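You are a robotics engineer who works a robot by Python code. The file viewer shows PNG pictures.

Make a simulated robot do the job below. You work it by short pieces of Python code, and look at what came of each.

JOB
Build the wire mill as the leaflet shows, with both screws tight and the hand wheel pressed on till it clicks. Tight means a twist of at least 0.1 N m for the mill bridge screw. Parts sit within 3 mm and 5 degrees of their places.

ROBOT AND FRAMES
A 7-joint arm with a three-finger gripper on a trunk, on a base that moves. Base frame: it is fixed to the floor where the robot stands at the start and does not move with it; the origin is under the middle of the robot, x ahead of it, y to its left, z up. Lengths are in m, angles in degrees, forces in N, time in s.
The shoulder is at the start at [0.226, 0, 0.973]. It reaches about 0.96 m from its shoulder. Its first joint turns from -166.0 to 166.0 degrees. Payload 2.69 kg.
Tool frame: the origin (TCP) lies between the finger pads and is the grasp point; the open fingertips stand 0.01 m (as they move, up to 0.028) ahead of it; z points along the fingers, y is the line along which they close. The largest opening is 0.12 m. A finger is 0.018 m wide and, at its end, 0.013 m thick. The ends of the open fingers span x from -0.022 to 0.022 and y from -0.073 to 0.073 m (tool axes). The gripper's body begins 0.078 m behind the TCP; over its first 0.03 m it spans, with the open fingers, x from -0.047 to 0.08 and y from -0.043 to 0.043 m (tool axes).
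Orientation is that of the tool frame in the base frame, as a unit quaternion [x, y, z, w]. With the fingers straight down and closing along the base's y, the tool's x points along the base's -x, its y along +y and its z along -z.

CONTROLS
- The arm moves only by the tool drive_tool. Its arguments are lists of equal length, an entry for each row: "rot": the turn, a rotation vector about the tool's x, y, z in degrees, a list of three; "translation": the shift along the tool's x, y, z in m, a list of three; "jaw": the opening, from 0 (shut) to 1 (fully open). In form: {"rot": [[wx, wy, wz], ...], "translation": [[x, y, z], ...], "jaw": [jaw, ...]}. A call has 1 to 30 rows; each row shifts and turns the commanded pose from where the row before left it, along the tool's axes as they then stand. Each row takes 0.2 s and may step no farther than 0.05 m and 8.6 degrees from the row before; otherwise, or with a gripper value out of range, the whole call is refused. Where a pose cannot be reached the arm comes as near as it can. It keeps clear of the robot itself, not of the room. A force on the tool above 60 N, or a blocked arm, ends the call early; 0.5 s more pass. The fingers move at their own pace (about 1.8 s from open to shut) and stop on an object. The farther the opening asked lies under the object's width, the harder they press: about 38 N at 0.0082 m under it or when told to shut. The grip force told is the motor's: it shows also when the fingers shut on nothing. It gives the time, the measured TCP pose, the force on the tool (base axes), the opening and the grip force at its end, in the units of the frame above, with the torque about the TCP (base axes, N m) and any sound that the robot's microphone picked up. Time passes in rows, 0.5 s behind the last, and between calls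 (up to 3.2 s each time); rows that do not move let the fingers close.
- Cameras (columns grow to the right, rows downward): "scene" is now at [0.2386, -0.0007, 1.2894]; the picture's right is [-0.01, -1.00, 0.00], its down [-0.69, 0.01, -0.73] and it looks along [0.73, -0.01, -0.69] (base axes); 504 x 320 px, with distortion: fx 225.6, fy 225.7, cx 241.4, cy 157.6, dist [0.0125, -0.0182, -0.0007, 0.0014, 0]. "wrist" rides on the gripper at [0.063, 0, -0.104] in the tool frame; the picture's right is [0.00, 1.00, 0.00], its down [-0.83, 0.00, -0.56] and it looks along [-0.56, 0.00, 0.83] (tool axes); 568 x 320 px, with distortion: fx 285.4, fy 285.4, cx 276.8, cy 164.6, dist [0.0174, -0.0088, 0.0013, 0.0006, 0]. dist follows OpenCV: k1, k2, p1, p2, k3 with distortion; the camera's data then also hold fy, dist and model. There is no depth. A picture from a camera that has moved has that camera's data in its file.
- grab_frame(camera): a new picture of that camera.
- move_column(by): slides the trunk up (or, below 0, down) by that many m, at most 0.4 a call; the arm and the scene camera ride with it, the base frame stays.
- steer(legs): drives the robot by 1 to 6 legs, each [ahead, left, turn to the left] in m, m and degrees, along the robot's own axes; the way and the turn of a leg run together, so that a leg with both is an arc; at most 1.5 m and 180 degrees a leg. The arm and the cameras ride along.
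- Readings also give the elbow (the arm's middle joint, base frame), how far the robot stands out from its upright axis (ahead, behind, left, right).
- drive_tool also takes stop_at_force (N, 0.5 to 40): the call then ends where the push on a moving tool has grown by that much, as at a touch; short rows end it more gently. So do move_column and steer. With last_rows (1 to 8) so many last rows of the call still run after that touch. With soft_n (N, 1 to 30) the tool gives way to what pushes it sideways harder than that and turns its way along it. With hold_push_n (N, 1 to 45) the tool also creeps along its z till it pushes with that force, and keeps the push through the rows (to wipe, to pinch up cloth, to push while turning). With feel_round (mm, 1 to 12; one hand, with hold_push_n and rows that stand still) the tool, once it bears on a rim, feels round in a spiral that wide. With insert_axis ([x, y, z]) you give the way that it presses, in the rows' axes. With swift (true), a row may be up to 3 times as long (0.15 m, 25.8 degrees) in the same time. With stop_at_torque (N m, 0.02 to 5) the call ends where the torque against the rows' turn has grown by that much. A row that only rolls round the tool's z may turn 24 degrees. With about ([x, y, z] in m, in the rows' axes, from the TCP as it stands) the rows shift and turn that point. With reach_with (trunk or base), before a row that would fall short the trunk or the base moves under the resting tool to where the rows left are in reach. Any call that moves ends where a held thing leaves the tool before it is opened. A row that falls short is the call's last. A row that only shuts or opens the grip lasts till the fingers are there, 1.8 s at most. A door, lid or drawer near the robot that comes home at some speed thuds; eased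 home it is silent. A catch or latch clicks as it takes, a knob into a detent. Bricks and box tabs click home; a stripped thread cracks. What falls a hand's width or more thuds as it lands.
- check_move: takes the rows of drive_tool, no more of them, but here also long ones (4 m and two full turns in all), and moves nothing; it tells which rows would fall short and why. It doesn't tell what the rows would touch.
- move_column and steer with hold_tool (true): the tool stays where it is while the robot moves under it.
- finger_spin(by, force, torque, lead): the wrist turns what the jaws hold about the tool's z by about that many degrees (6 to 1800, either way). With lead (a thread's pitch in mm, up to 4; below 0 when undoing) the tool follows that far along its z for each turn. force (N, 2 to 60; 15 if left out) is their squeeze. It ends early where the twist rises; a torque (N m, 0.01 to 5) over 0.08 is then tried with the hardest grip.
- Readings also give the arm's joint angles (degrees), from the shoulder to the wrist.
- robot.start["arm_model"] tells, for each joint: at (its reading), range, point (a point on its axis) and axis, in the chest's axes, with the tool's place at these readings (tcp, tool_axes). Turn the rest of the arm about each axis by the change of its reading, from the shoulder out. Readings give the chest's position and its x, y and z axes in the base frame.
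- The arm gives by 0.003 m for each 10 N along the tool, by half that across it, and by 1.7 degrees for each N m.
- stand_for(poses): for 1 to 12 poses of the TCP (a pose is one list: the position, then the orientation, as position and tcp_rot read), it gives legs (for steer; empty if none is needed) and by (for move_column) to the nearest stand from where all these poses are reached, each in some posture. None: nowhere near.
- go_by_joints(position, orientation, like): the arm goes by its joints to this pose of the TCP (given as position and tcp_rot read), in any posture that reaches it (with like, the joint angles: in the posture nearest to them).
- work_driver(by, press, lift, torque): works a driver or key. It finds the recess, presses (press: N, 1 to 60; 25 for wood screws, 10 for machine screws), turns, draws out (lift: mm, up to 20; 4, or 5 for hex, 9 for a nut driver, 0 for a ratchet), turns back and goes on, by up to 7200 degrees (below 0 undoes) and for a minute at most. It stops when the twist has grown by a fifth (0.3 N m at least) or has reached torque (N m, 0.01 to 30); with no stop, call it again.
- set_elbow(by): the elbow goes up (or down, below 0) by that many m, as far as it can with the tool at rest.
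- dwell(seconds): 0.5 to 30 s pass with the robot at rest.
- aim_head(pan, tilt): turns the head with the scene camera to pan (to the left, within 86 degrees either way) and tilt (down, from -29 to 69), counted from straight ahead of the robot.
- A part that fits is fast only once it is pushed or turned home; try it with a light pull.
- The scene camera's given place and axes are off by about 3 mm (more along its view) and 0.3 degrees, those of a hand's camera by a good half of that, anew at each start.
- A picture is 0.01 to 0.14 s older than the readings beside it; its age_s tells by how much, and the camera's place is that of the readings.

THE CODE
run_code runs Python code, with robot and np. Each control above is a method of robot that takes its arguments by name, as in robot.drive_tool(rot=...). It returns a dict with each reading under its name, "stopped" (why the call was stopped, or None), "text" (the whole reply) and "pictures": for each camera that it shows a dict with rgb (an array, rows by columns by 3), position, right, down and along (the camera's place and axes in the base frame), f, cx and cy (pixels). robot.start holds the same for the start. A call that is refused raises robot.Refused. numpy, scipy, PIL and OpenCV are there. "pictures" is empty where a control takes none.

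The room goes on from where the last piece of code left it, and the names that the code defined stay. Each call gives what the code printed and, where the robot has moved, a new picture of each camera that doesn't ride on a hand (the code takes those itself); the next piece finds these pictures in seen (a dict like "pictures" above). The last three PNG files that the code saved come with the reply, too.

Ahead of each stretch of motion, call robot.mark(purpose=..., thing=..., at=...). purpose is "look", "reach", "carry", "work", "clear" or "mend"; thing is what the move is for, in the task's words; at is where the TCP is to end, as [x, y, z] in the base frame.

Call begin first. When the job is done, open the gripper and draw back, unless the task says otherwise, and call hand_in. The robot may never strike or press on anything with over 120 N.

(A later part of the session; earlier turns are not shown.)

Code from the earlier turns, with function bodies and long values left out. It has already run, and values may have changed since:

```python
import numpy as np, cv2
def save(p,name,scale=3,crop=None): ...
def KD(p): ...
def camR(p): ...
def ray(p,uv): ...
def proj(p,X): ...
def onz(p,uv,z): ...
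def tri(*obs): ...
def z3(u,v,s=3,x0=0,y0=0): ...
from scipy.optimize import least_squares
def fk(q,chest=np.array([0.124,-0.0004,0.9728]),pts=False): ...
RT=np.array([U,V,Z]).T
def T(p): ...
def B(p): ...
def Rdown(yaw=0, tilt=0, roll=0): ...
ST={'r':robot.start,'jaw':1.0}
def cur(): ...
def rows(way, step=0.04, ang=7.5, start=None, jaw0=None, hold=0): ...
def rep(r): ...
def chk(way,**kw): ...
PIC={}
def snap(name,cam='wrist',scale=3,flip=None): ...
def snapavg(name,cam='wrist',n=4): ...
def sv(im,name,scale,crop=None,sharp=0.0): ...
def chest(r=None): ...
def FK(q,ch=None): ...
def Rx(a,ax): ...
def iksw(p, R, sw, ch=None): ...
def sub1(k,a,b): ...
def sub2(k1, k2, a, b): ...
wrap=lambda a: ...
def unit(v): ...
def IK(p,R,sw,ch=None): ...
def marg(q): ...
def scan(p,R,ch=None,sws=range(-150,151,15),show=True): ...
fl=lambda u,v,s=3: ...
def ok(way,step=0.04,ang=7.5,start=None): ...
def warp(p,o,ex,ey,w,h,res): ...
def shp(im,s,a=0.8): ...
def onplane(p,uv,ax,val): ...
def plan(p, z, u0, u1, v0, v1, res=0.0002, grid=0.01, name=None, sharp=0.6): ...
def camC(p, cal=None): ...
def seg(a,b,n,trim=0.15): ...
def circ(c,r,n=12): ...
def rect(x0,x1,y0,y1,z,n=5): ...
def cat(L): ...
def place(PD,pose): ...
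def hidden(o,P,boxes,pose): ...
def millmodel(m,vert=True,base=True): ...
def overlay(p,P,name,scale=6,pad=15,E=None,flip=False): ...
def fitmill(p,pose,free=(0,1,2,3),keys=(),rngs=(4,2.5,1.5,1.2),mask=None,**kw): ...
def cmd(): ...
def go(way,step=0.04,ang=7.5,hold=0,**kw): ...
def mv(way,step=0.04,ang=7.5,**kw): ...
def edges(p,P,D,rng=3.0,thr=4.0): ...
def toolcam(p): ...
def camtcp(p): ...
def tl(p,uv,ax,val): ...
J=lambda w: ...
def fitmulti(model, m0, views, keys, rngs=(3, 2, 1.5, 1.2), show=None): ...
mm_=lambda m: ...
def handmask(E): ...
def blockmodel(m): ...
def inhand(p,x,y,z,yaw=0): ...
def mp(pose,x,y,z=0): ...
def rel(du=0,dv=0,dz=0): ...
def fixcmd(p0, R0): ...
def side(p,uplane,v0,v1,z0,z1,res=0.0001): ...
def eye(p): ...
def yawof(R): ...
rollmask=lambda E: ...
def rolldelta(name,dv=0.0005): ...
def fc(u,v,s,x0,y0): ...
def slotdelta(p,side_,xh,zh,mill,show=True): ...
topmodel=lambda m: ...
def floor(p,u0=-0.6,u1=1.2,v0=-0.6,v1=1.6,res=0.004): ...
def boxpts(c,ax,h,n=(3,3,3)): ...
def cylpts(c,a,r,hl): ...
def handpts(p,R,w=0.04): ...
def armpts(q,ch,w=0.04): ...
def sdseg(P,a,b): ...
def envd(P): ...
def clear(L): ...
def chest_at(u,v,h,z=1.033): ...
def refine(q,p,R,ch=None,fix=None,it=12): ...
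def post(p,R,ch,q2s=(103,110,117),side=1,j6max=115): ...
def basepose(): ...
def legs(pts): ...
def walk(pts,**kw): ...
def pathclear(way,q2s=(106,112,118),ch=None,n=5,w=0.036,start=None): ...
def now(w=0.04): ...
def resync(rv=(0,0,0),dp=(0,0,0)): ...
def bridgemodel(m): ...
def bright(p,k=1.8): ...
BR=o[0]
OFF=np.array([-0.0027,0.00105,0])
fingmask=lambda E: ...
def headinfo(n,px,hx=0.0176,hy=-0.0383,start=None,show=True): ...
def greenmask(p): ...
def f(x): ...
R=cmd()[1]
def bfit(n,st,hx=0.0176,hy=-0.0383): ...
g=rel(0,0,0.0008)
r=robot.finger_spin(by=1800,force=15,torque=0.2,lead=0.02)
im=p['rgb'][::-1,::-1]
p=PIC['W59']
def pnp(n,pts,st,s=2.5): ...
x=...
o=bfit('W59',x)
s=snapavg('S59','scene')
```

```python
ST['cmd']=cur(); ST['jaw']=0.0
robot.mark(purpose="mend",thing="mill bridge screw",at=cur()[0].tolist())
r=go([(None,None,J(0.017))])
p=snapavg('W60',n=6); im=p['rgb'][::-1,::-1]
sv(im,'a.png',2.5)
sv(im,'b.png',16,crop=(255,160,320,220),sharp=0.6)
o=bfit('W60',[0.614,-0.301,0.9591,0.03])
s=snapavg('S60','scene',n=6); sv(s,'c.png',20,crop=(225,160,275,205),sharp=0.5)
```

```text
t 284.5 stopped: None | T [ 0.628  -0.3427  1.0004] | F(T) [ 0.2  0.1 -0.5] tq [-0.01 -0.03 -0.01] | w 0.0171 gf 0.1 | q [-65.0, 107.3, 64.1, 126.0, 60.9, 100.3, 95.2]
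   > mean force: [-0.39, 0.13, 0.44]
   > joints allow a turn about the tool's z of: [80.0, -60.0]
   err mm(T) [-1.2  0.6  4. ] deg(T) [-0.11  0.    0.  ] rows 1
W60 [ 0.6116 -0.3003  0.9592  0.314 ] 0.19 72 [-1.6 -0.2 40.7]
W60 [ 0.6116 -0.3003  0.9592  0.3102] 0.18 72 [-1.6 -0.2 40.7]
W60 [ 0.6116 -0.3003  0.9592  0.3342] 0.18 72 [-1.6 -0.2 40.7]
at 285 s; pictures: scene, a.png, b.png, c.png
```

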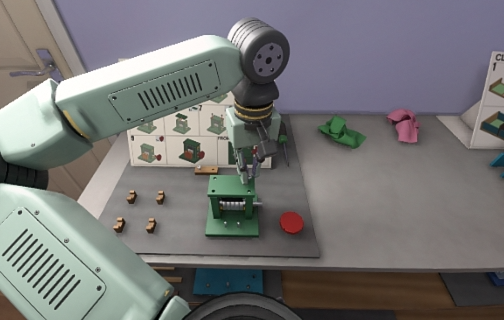

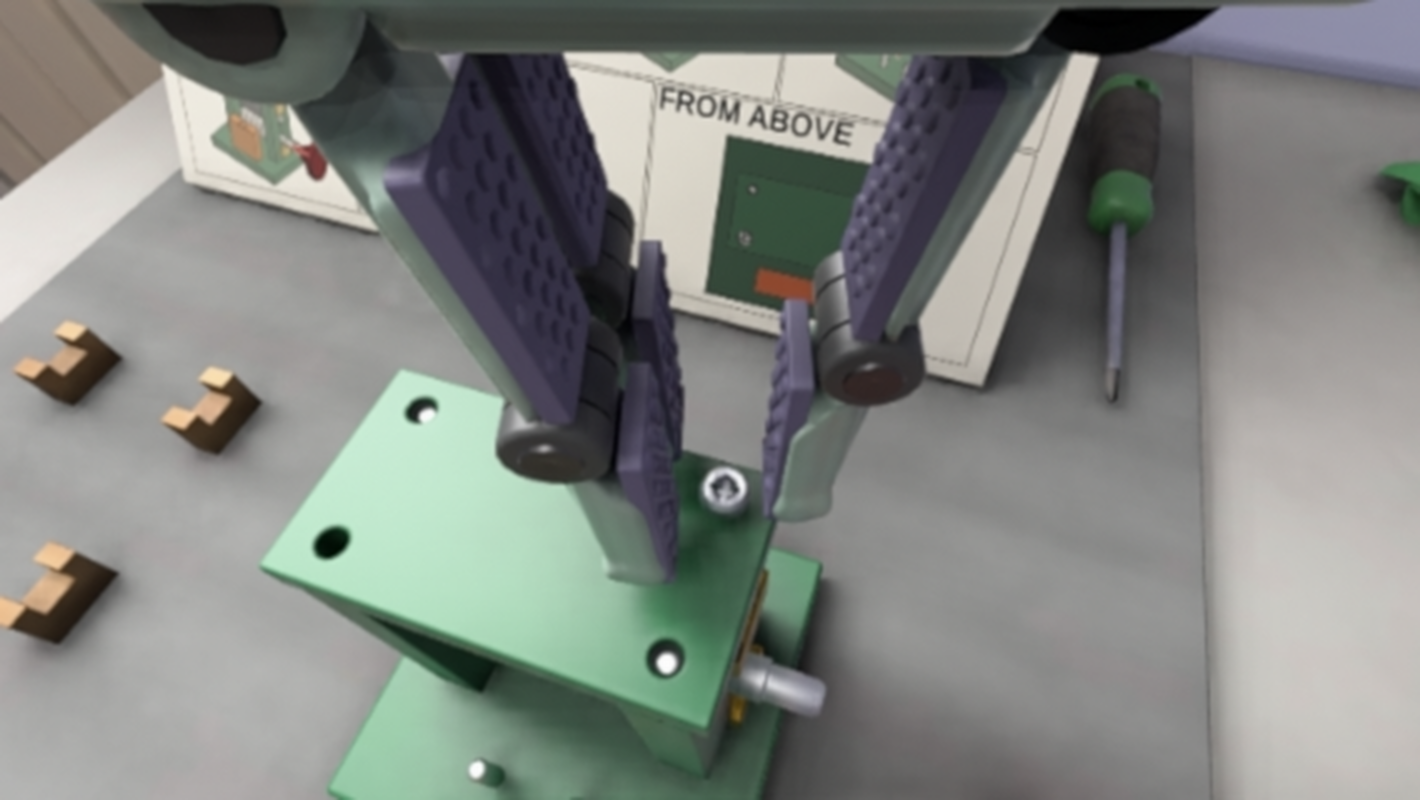

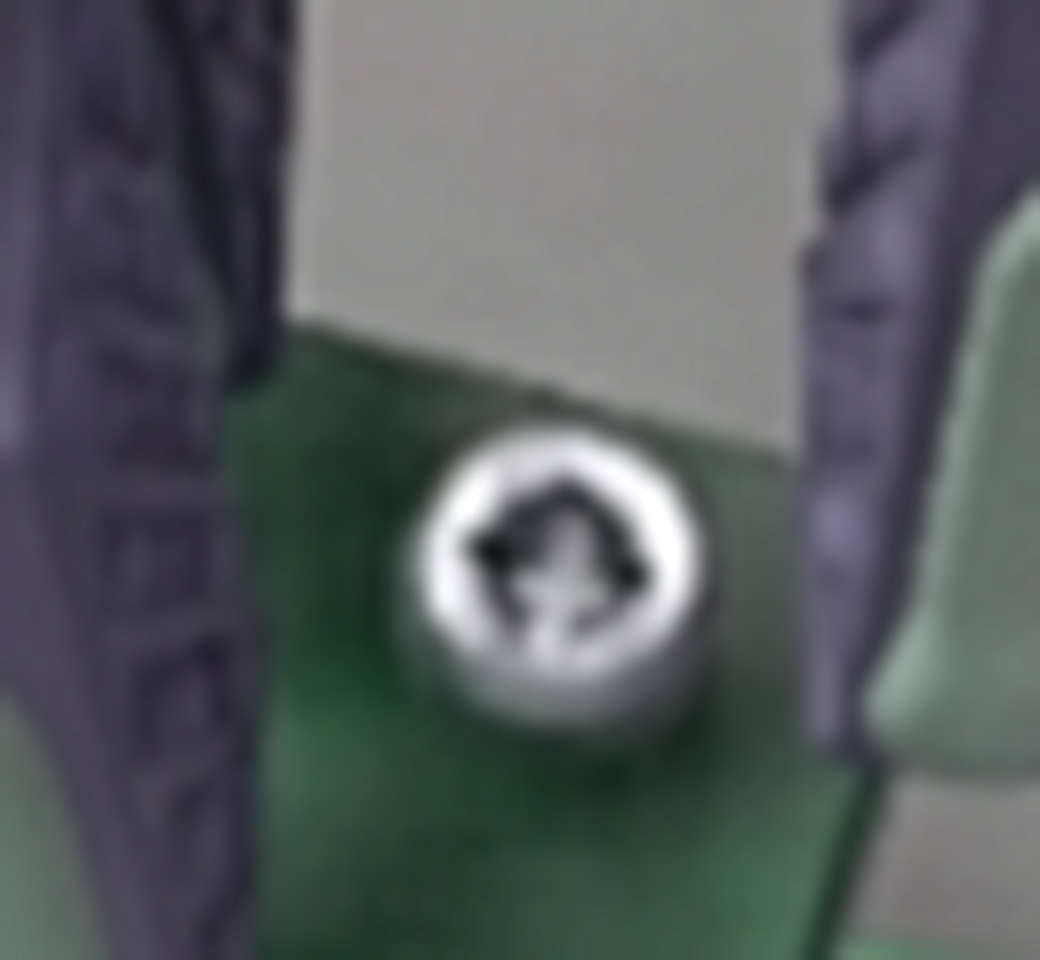

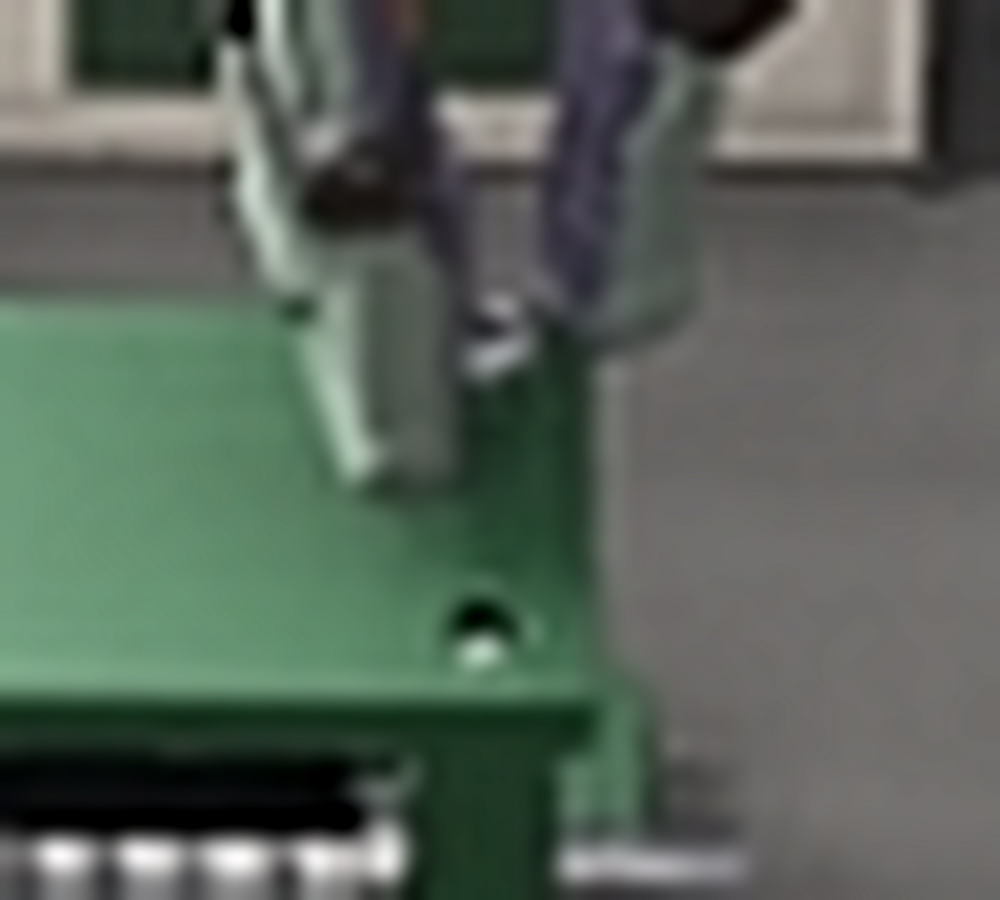

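```python
def bray(n,ps,px):
    o,d=ray(PIC[n],px); o=T0(o); d=T0(d)
    c,s=np.cos(np.radians(ps[3])),np.sin(np.radians(ps[3])); M=np.array([[c,s,0],[-s,c,0],[0,0,1]])
    return M@(o-np.array(ps[:3])),M@d/np.linalg.norm(d)
T0=lambda p:RT.T@np.array(p,float) if np.allclose(RT@np.array([1,0,0]),B([1,0,0])) else RT@np.array(p,float)
print(T0(B([1,2,3])))
def inter(rs):
    A=sum(np.eye(3)-np.outer(d,d) for o,d in rs); b=sum((np.eye(3)-np.outer(d,d))@o for o,d in rs); x=np.linalg.solve(A,b)
    return np.round(x*1000,2),[round(np.linalg.norm(np.cross(x-o,d))*1000,2) for o,d in rs]
r60=bray('W60',[0.6116,-0.3003,0.9592,0.31],fc(560,552,16,255,160))
r58=bray('W58',[0.6124,-0.306,0.9595,0.03],fc(476,462,10,240,140))
r58b=bray('W58',[0.6124,-0.3064,0.9604,0.55],fc(476,462,10,240,140))
r54=bray('W54',[0.6069,-0.3014,0.9595,-0.4468],fc(470,443,10,240,140))
print(inter([r60,r58]),inter([r60,r58b]),inter([r60,r54]),inter([r58,r54]))
for nm,(o,d) in dict(r54=r54,r58=r58,r58b=r58b,r60=r60).items():
    for z in (0.004,0.006,0.008,0.010):
        q=o+d*(z-o[2])/d[2]; print(nm,np.round(q*1000,1),end='; ')
    print()
```

```text
[1. 2. 3.]
(array([ 17.43, -38.81,   6.72]), [np.float64(0.07), np.float64(0.07)]) (array([ 17.45, -38.64,   5.86]), [np.float64(0.28), np.float64(0.28)]) (array([ 17.13, -38.45,   8.51]), [np.float64(0.83), np.float64(0.83)]) (array([ 17.18, -38.01,   8.68]), [np.float64(0.47), np.float64(0.47)])
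r54 [ 17.5 -35.2   4. ]; r54 [ 17.5 -36.3   6. ]; r54 [ 17.6 -37.4   8. ]; r54 [ 17.6 -38.5  10. ]; 
r58 [ 18.6 -39.7   4. ]; r58 [ 17.8 -39.1   6. ]; r58 [ 17.  -38.4   8. ]; r58 [ 16.2 -37.7  10. ]; 
r58b [ 17.9 -39.2   4. ]; r58b [ 17.1 -38.5   6. ]; r58b [ 16.3 -37.9   8. ]; r58b [ 15.5 -37.2  10. ]; 
r60 [ 18.6 -38.3   4. ]; r60 [ 17.7 -38.7   6. ]; r60 [ 16.8 -39.    8. ]; r60 [ 15.8 -39.4  10. ];
at 285 s; pictures: none, as the robot has not moved
```

```python
ST['cmd']=cur()
pc,Rc=cur()
print(T(pc), yawof(Rc))
d=Rc@np.array([-0.0003,-0.0010,0])
g=pc+d+np.array([0,0,-0.0072]); R=Rdown(80)
robot.mark(purpose="reach",thing="mill bridge screw",at=g.tolist())
r=mv([(g,R,J(0.017))],ang=8,stop_at_force=4)
if r['stopped']: fixcmd(g,R)
p=snapavg('W61',n=6); im=p['rgb'][::-1,::-1]
sv(im,'a.png',2.5)
sv(im,'b.png',16,crop=(255,160,320,220),sharp=0.6)
o=bfit('W61',[0.6095,-0.3003,0.9592,0.0])
```

```text
[ 0.628  -0.3427  1.0004] 18.197385418348553
t 287.6 stopped: stopped in row 8: the force on the tool changed by as much as was asked; the commanded pose now lies on the row's line, as far along as the tool got | T [ 0.6286 -0.3435  0.9912] | F(T) [ 0.  -0.7 -0.1] tq [ 0.05  0.03 -0.01] | w 0.0171 gf 0.1 | q [-67.7, 111.7, 67.2, 126.7, 59.0, 94.1, 36.6]
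   > joints allow a turn about the tool's z of: [140.0, -30.0]
   > stopped in row 8: the force on the tool changed by as much as was asked; the commanded pose now lies on the row's line, as far along as the tool got
   err mm(T) [-0.   0.1 -2. ] deg(T) [ 0.05  0.16 -0.12] rows 8
   (cmd reset to measured)
W61 [ 0.6073 -0.2957  0.9518  0.1257] 0.16 29 [-5.6  2.5 39.2]
W61 [ 0.6087 -0.2988  0.959  -0.0019] 0.1 39 [-2.8  0.7 32. ]
W61 [ 0.6087 -0.2988  0.959  -0.0026] 0.1 39 [-2.8  0.7 32. ]
at 288 s; pictures: scene, a.png, b.png
```

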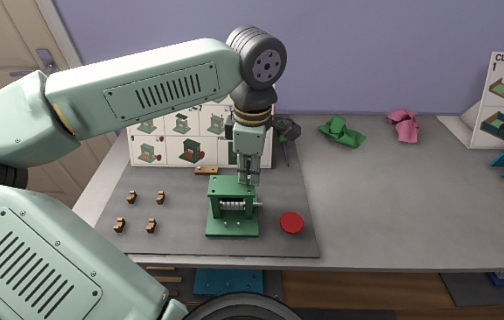

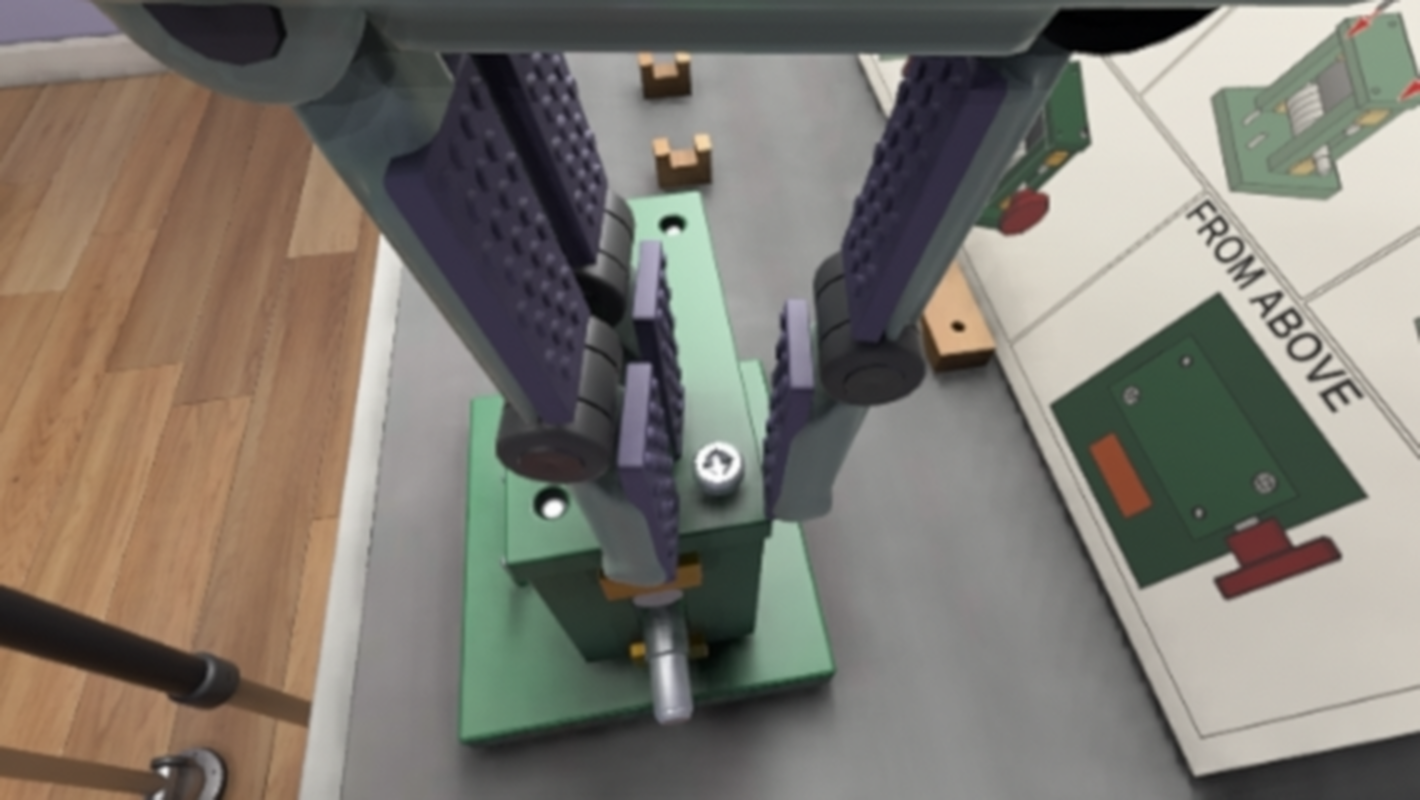

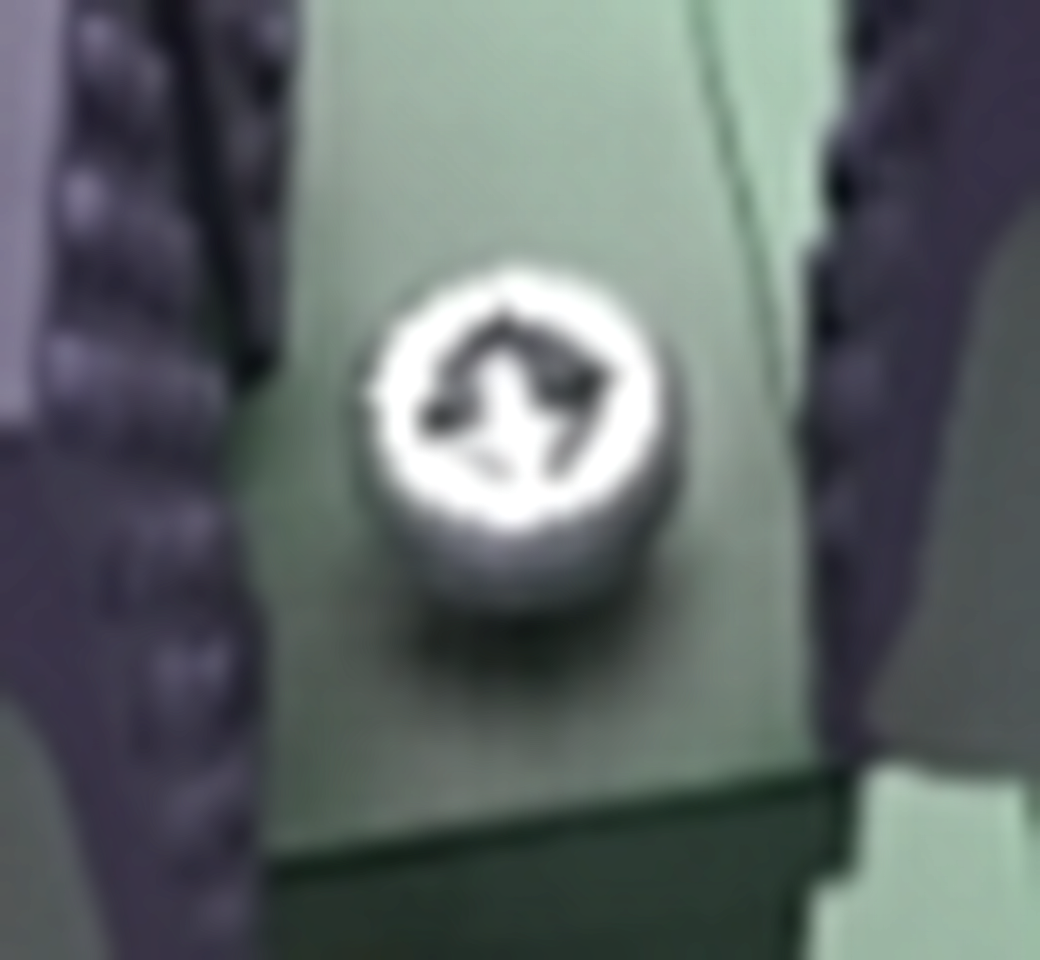

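```python
R=cmd()[1]
g=cmd()[0]+R@np.array([-0.0014,0,-0.0007])
robot.mark(purpose="work",thing="mill bridge screw",at=g.tolist())
r=go([(g,None,J(0.013)),(None,None,J(0.005))],hold=2)
p=snapavg('W62',n=6); im=p['rgb'][::-1,::-1]
sv(im,'b.png',16,crop=(255,160,320,220),sharp=0.6)
o=bfit('W62',[0.6087,-0.2995,0.9592,0.0])
```

```text
t 288.7 stopped: None | T [ 0.6293 -0.3417  0.9942] | F(T) [-0.1 -0.4 -0.2] tq [0.04 0.   0.01] | w 0.0088 gf 24.7 | q [-67.9, 111.8, 66.8, 126.4, 58.8, 94.3, 36.8]
   > mean force: [0.14, 0.21, 0.38]
   > joints allow a turn about the tool's z of: [140.0, -30.0]
   err mm(T) [0.5 0.6 2.3] deg(T) [ 0.    0.   -0.12] rows 4
W62 [ 0.6087 -0.2997  0.9595  0.2542] 0.09 32 [-1.7  1.1 34.8]
W62 [ 0.6087 -0.2997  0.9595  0.233 ] 0.11 32 [-1.7  1.1 34.7]
W62 [ 0.6087 -0.2997  0.9596  0.2346] 0.11 32 [-1.7  1.1 34.7]
at 289 s; pictures: scene, b.png
```

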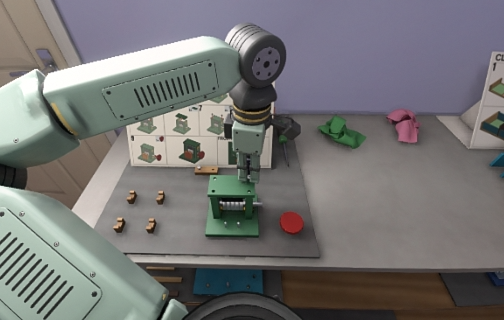

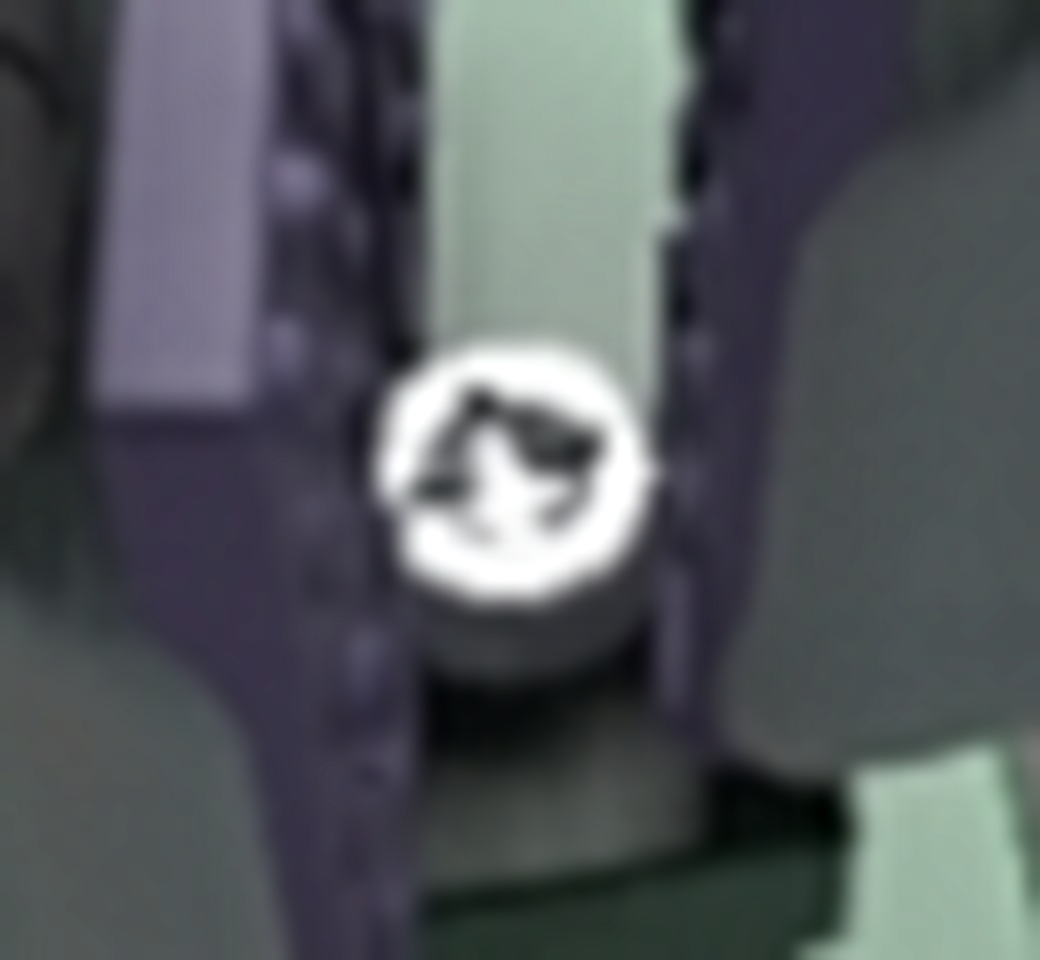

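```python
def raw(rot,tr,jaw,**kw):
    r=robot.drive_tool(rot=rot,translation=tr,jaw=jaw,**kw); ST['r']=r; ST['jaw']=jaw[-1]; rep(r); ST['cmd']=cur(); print('   yaw',round(yawof(cur()[1]),1)); return r
def roll(deg,jaw,n=None,**kw):
    n=n or int(np.ceil(abs(deg)/24-1e-6))
    return raw([[0,0,deg/n]]*n,[[0,0,0]]*n,[jaw]*n,**kw)
def quickfit(n,st=None):
    p=snapavg(n,n=3); tp,tR=camtcp(p); e=T(tR@OFF)
    st=st if st is not None else [0.6097+e[0],-0.3028+e[1],0.9593,0.1]
    best=None
    for dd in ([0,0,0,0],[0.002,0,0,0],[-0.002,0,0,0],[0,0.002,0,0],[0,-0.002,0,0],[0,0,0.002,0]):
        m,ps,er,pts=fitmulti(bridgemodel,BR,[dict(p=p,pose=np.array(st)+dd,mask=greenmask(p))],[],rngs=(5,3,2,1.2))
        sc=len(pts[0])/(er+0.5)
        if best is None or sc>best[0]: best=(sc,ps[0],er,len(pts[0]))
    h=B(mp(best[1],*HOLE)); ht=tR.T@(h-tp)-OFF
    print('   fit',n,np.round(best[1],4),best[2:],'hole in tool',np.round(ht*1000,1)); return ht,best[1]
HOLE=(0.0176,-0.0383)
r=roll(120,J(0.005),stop_at_torque=0.15)
quickfit('W63')
sv(PIC['W63']['rgb'][::-1,::-1],'a.png',16,crop=(255,160,320,220),sharp=0.6)
if not r['stopped']:
    r=raw([[0,0,0]]+[[0,0,-24]]*5,[[0,0,0]]*6,[J(0.015)]*6)
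    quickfit('W64')
    sv(PIC['W64']['rgb'][::-1,::-1],'b.png',16,crop=(255,160,320,220),sharp=0.6)
```

```text
t 290.1 stopped: None | T [ 0.6281 -0.3435  0.9948] | F(T) [-3.3 -3.1  0. ] tq [-0.06  0.08  0.01] | w 0.0088 gf 24.7 | q [-63.2, 102.0, 62.8, 126.4, 63.0, 103.6, 151.9]
   > joints allow a turn about the tool's z of: [20.0, -80.0]
   yaw -40.4
   fit W63 [ 0.6132 -0.305   0.9591  0.147 ] (0.27, 53) hole in tool [-1.2  2.  34.5]
t 292.5 stopped: None | T [ 0.6288 -0.3424  0.9957] | F(T) [0.3 0.5 0.5] tq [-0.03  0.01  0.05] | w 0.0157 gf 0.1 | q [-68.1, 112.3, 66.9, 126.1, 58.2, 94.1, 37.1]
   > joints allow a turn about the tool's z of: [140.0, -30.0]
   yaw 80.0
   fit W64 [ 0.6094 -0.2992  0.9594  0.0248] (0.12, 39) hole in tool [-1.5  0.7 34.9]
at 293 s; pictures: scene, a.png, b.png
```

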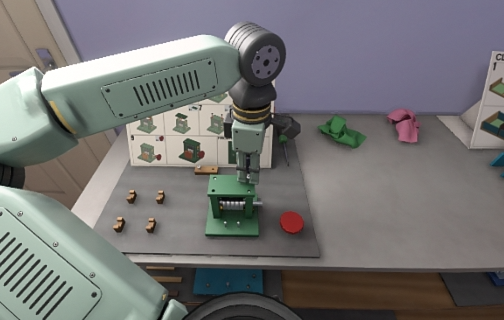

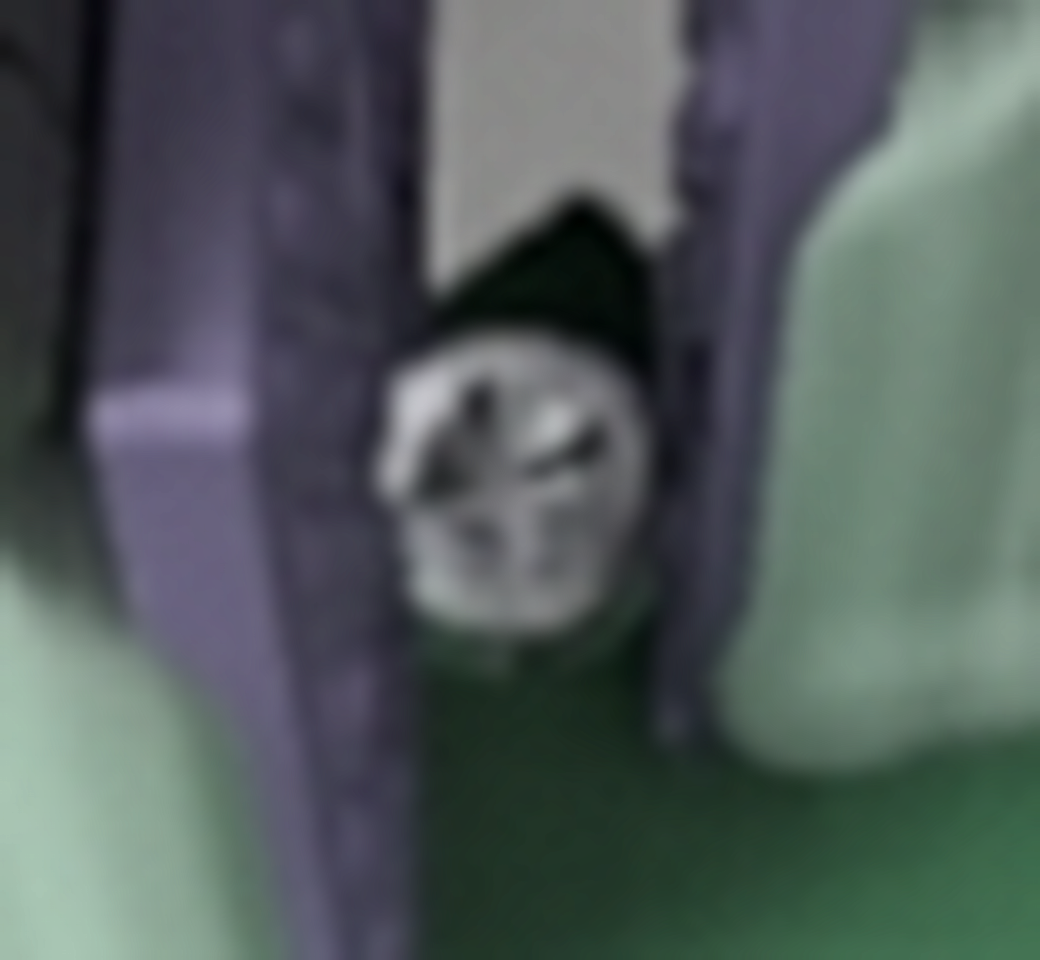

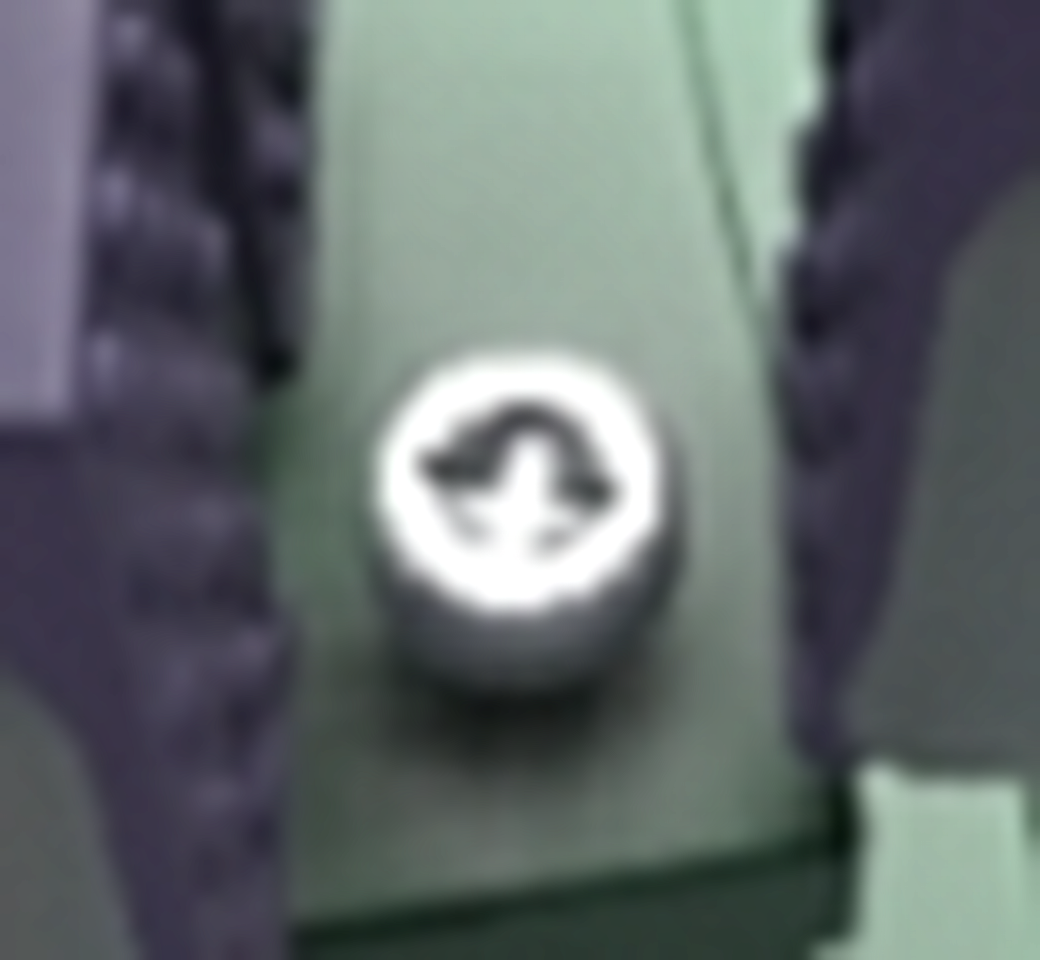

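```python
AB=[0,0.0007,0]
def stroke(shift,grip=0.005,tq=0.15,deg=120):
    n=int(np.ceil(deg/24)); 
    rot=[[0,0,0]]+[[0,0,deg/n]]*n; tr=[[0,0,0]]*(n+1); jaw=[J(grip)]*(n+1)
    if shift is not None: rot=[[0,0,0]]+rot; tr=[list(map(float,shift))]+tr; jaw=[J(0.013)]+jaw
    return raw(rot,tr,jaw,stop_at_torque=tq,about=AB)
def back(deg=120):
    n=int(np.ceil(deg/24)); return raw([[0,0,0]]+[[0,0,-deg/n]]*n,[[0,0,0]]*(n+1),[J(0.015)]*(n+1),about=AB)
robot.mark(purpose="work",thing="mill bridge screw",at=(cur()[0]-[0,0,0.002]).tolist())
ht=np.array([-0.0015,0.0007,0.0349])
for i in range(3):
    dz=float(np.clip(ht[2]-0.0332,-0.001,0.0008))
    sh=[0,0,dz] if abs(dz)>0.0004 else None
    r=stroke(sh)
    if r['stopped']: break
    r=back()
    ht,ps=quickfit('W65')
    if r['stopped']: break
p=snapavg('W66'); sv(p['rgb'][::-1,::-1],'b.png',16,crop=(255,160,320,220),sharp=0.6)
```

```text
t 294.8 stopped: None | T [ 0.6284 -0.342   0.9939] | F(T) [ 0.9 -3.8 -0.4] tq [-0.09 -0.07  0.06] | w 0.0082 gf 26.8 | q [-63.4, 102.4, 62.9, 126.7, 63.1, 103.2, 151.9]
   > joints allow a turn about the tool's z of: [20.0, -80.0]
   yaw -40.2
t 296.7 stopped: None | T [ 0.6296 -0.3418  0.9952] | F(T) [-0.1  0.1 -0.6] tq [-0.03 -0.02 -0.01] | w 0.0156 gf 0.0 | q [-68.4, 113.3, 67.3, 126.1, 57.8, 93.2, 37.4]
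   > joints allow a turn about the tool's z of: [140.0, -30.0]
   yaw 80.2
   fit W65 [ 0.6088 -0.3006  0.9599  0.0697] (0.08, 37) hole in tool [-2.1  0.8 34.9]
t 299.0 stopped: None | T [ 0.6282 -0.3434  0.9938] | F(T) [ 0.9 -4.1 -0.1] tq [-0.04  0.06  0.  ] | w 0.0075 gf 8.3 | q [-63.7, 103.0, 63.3, 126.7, 62.8, 102.5, 152.1]
   > joints allow a turn about the tool's z of: [20.0, -80.0]
   yaw -40.4
t 300.9 stopped: None | T [ 0.6291 -0.3414  0.9921] | F(T) [-0.1 -0.4  0. ] tq [0.02 0.03 0.  ] | w 0.0154 gf 0.0 | q [-67.8, 111.7, 67.1, 126.4, 58.9, 94.3, 36.7]
   > joints allow a turn about the tool's z of: [140.0, -40.0]
   yaw 80.0
   fit W65 [ 0.6094 -0.3001  0.9604  0.1513] (0.07, 38) hole in tool [-1.   1.1 32.9]
t 303.2 stopped: None | T [ 0.6272 -0.3429  0.9933] | F(T) [-0.6 -3.1 -0.4] tq [-0.08  0.01  0.02] | w 0.0082 gf 10.3 | q [-63.3, 102.1, 62.7, 126.9, 63.4, 103.4, 151.6]
   > joints allow a turn about the tool's z of: [20.0, -80.0]
   yaw -40.4
t 305.1 stopped: None | T [ 0.6293 -0.3409  0.9932] | F(T) [-0.4  0.7  0.8] tq [ 0.   -0.02  0.02] | w 0.0153 gf 0.0 | q [-68.2, 112.5, 67.2, 126.3, 58.3, 93.7, 37.2]
   > joints allow a turn about the tool's z of: [140.0, -30.0]
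   yaw 80.0
   fit W65 [ 0.6096 -0.2998  0.9603  0.1192] (0.15, 39) hole in tool [-1.4  0.4 33.5]
at 305 s; pictures: scene, b.png
```

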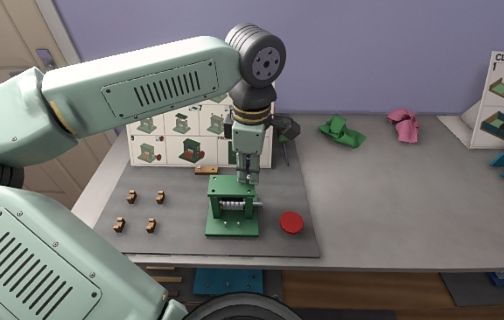

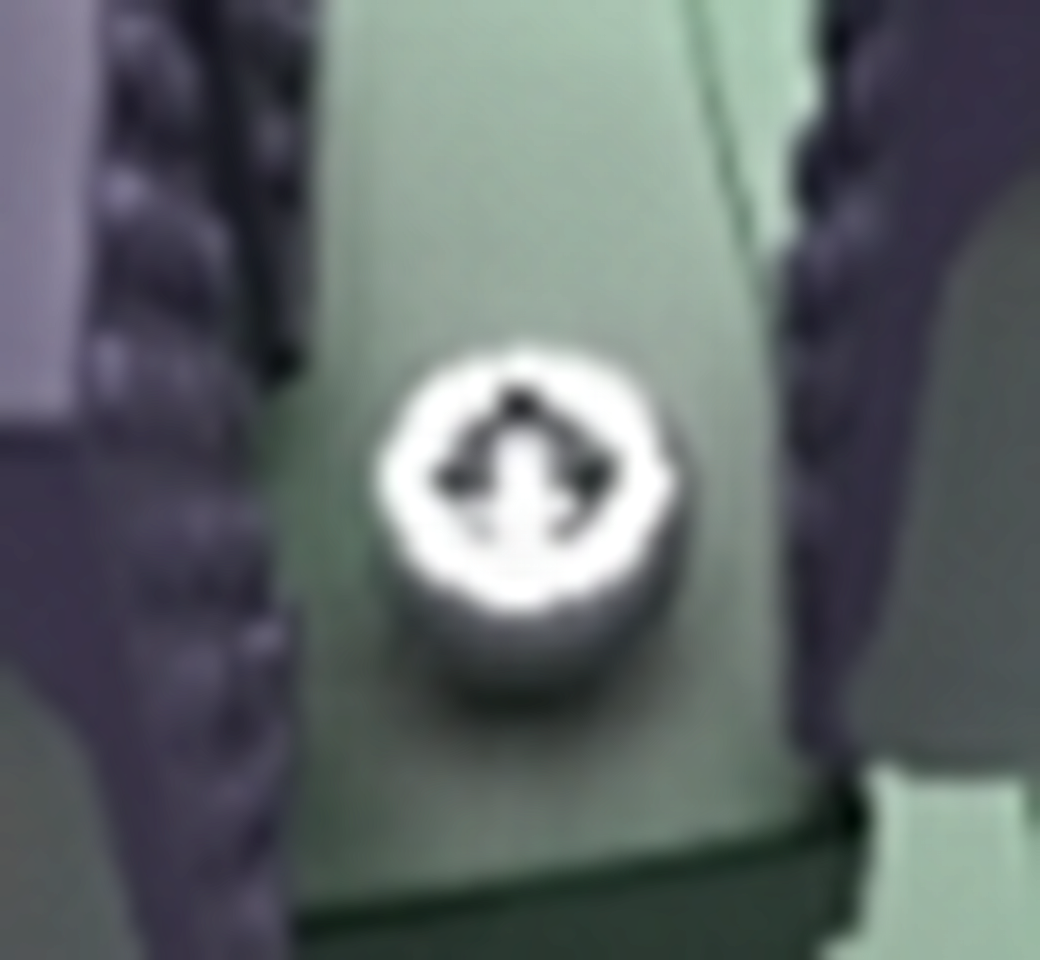

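```python
for i in range(4):
    dz=float(np.clip(ht[2]-0.0330,-0.001,0.0008))
    sh=[0,0,dz] if abs(dz)>0.0006 else None
    r=stroke(sh,grip=0.002)
    if r['stopped']: break
    r=back()
    ht,ps=quickfit('W65')
    if r['stopped']: break
p=snapavg('W67'); sv(p['rgb'][::-1,::-1],'b.png',16,crop=(255,160,320,220),sharp=0.6)
```

```text
t 307.3 stopped: None | T [ 0.6272 -0.3421  0.9924] | F(T) [-2.6 -2.2 -0.1] tq [-0.01  0.01  0.  ] | w 0.0081 gf 37.3 | q [-63.5, 102.7, 63.2, 126.7, 63.1, 102.9, 152.1]
   > joints allow a turn about the tool's z of: [20.0, -80.0]
   yaw -40.5
t 309.2 stopped: None | T [ 0.6296 -0.3421  0.9933] | F(T) [0.2 0.5 0.7] tq [ 0.04 -0.02 -0.03] | w 0.0152 gf 0.0 | q [-67.6, 111.1, 66.9, 126.4, 59.0, 94.7, 36.3]
   > joints allow a turn about the tool's z of: [140.0, -40.0]
   yaw 80.1
   fit W65 [ 0.6091 -0.2994  0.9602  0.1198] (0.1, 39) hole in tool [-1.7  0.9 33.1]
t 311.3 stopped: None | T [ 0.627  -0.343   0.9922] | F(T) [-1.5 -2.6  1.4] tq [-0.02  0.03 -0.01] | w 0.0083 gf 38.0 | q [-63.2, 102.1, 63.1, 126.6, 63.3, 103.5, 151.7]
   > joints allow a turn about the tool's z of: [20.0, -90.0]
   yaw -40.4
t 313.6 stopped: None | T [ 0.6298 -0.3421  0.995 ] | F(T) [ 0.  -0.4 -0.1] tq [-0.01  0.01  0.01] | w 0.0155 gf 0.0 | q [-68.2, 112.4, 67.2, 126.3, 58.3, 93.7, 36.9]
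   > joints allow a turn about the tool's z of: [140.0, -30.0]
   yaw 80.2
   fit W65 [ 0.609  -0.299   0.9584  0.0007] (0.07, 38) hole in tool [-1.4  0.5 33.9]
t 315.7 stopped: stopped in row 5: the held thing left the tool; the commanded pose is now the measured one | T [ 0.63  -0.341  0.995] | F(T) [0.5 0.3 0.1] tq [-0.01 -0.01  0.02] | w 0.0 gf 29.4 | q [-64.7, 105.5, 64.3, 126.2, 61.8, 100.7, 68.3]
   > joints allow a turn about the tool's z of: [110.0, -70.0]
   > stopped in row 5: the held thing left the tool; the commanded pose is now the measured one
   yaw 45.0
at 316 s; pictures: scene, b.png
```

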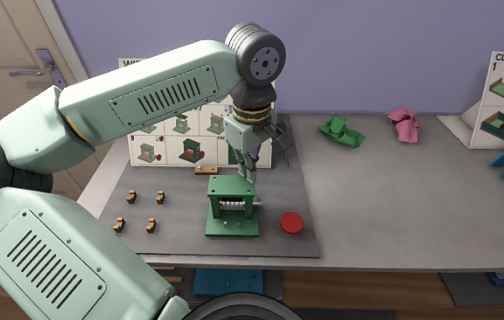

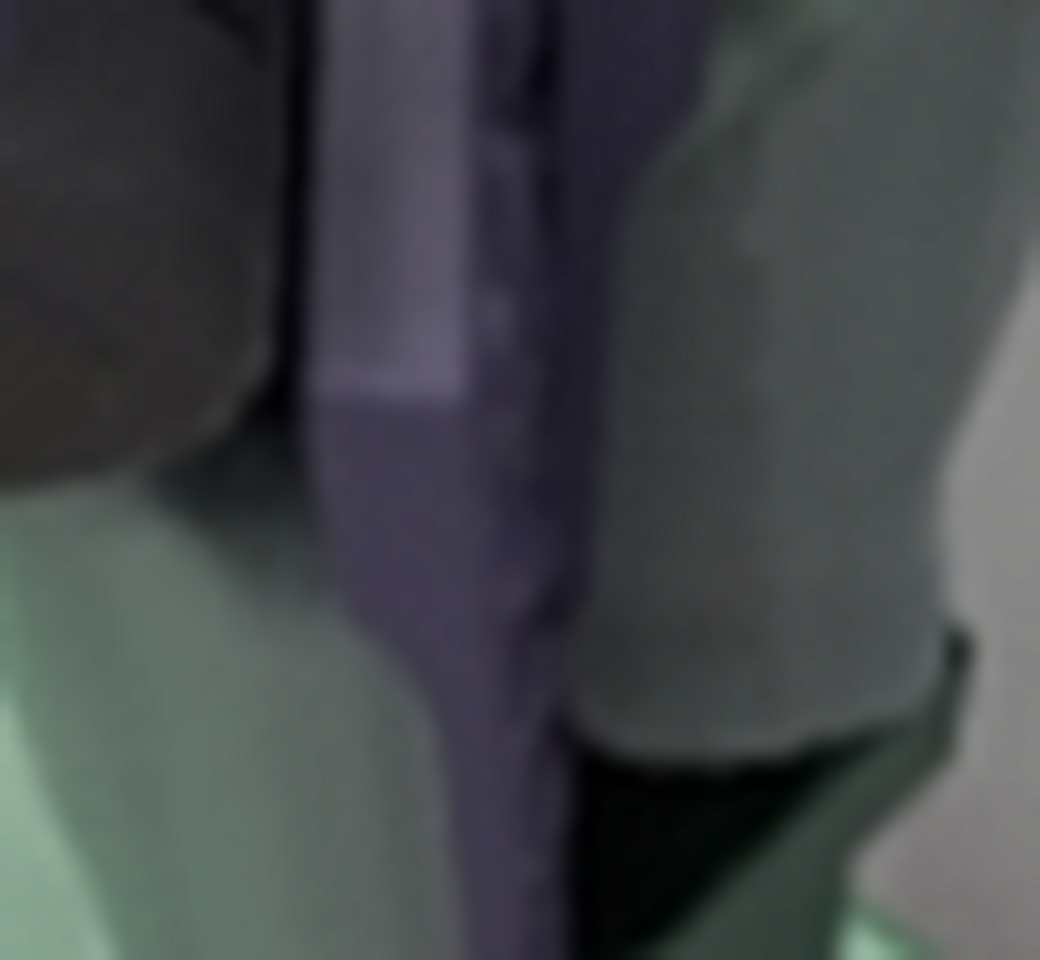

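```python
ht,ps=quickfit('W67')
robot.mark(purpose="mend",thing="mill bridge screw",at=(cur()[0]-[0,0,0.002]).tolist())
r=back(35)
ht,ps=quickfit('W68')
p=snapavg('W68',n=8); sv(p['rgb'][::-1,::-1],'b.png',16,crop=(255,160,320,220),sharp=0.6)
s=snapavg('S68','scene',n=6); sv(s,'c.png',20,crop=(225,160,275,205),sharp=0.5)
```

```text
fit W67 [ 0.611  -0.3     0.9596  0.0862] (0.08, 52) hole in tool [-0.3  0.7 34.6]
t 317.2 stopped: None | T [ 0.6292 -0.3404  0.9976] | F(T) [-0.6 -0.3  0. ] tq [-0.02  0.04  0.01] | w 0.0148 gf 0.0 | q [-67.9, 112.0, 66.6, 126.0, 58.5, 94.8, 37.1]
   > joints allow a turn about the tool's z of: [140.0, -30.0]
   yaw 79.9
   fit W68 [ 0.6089 -0.2995  0.9595  0.0343] (0.09, 32) hole in tool [ 0.1  0.9 37. ]
at 317 s; pictures: scene, b.png, c.png
```

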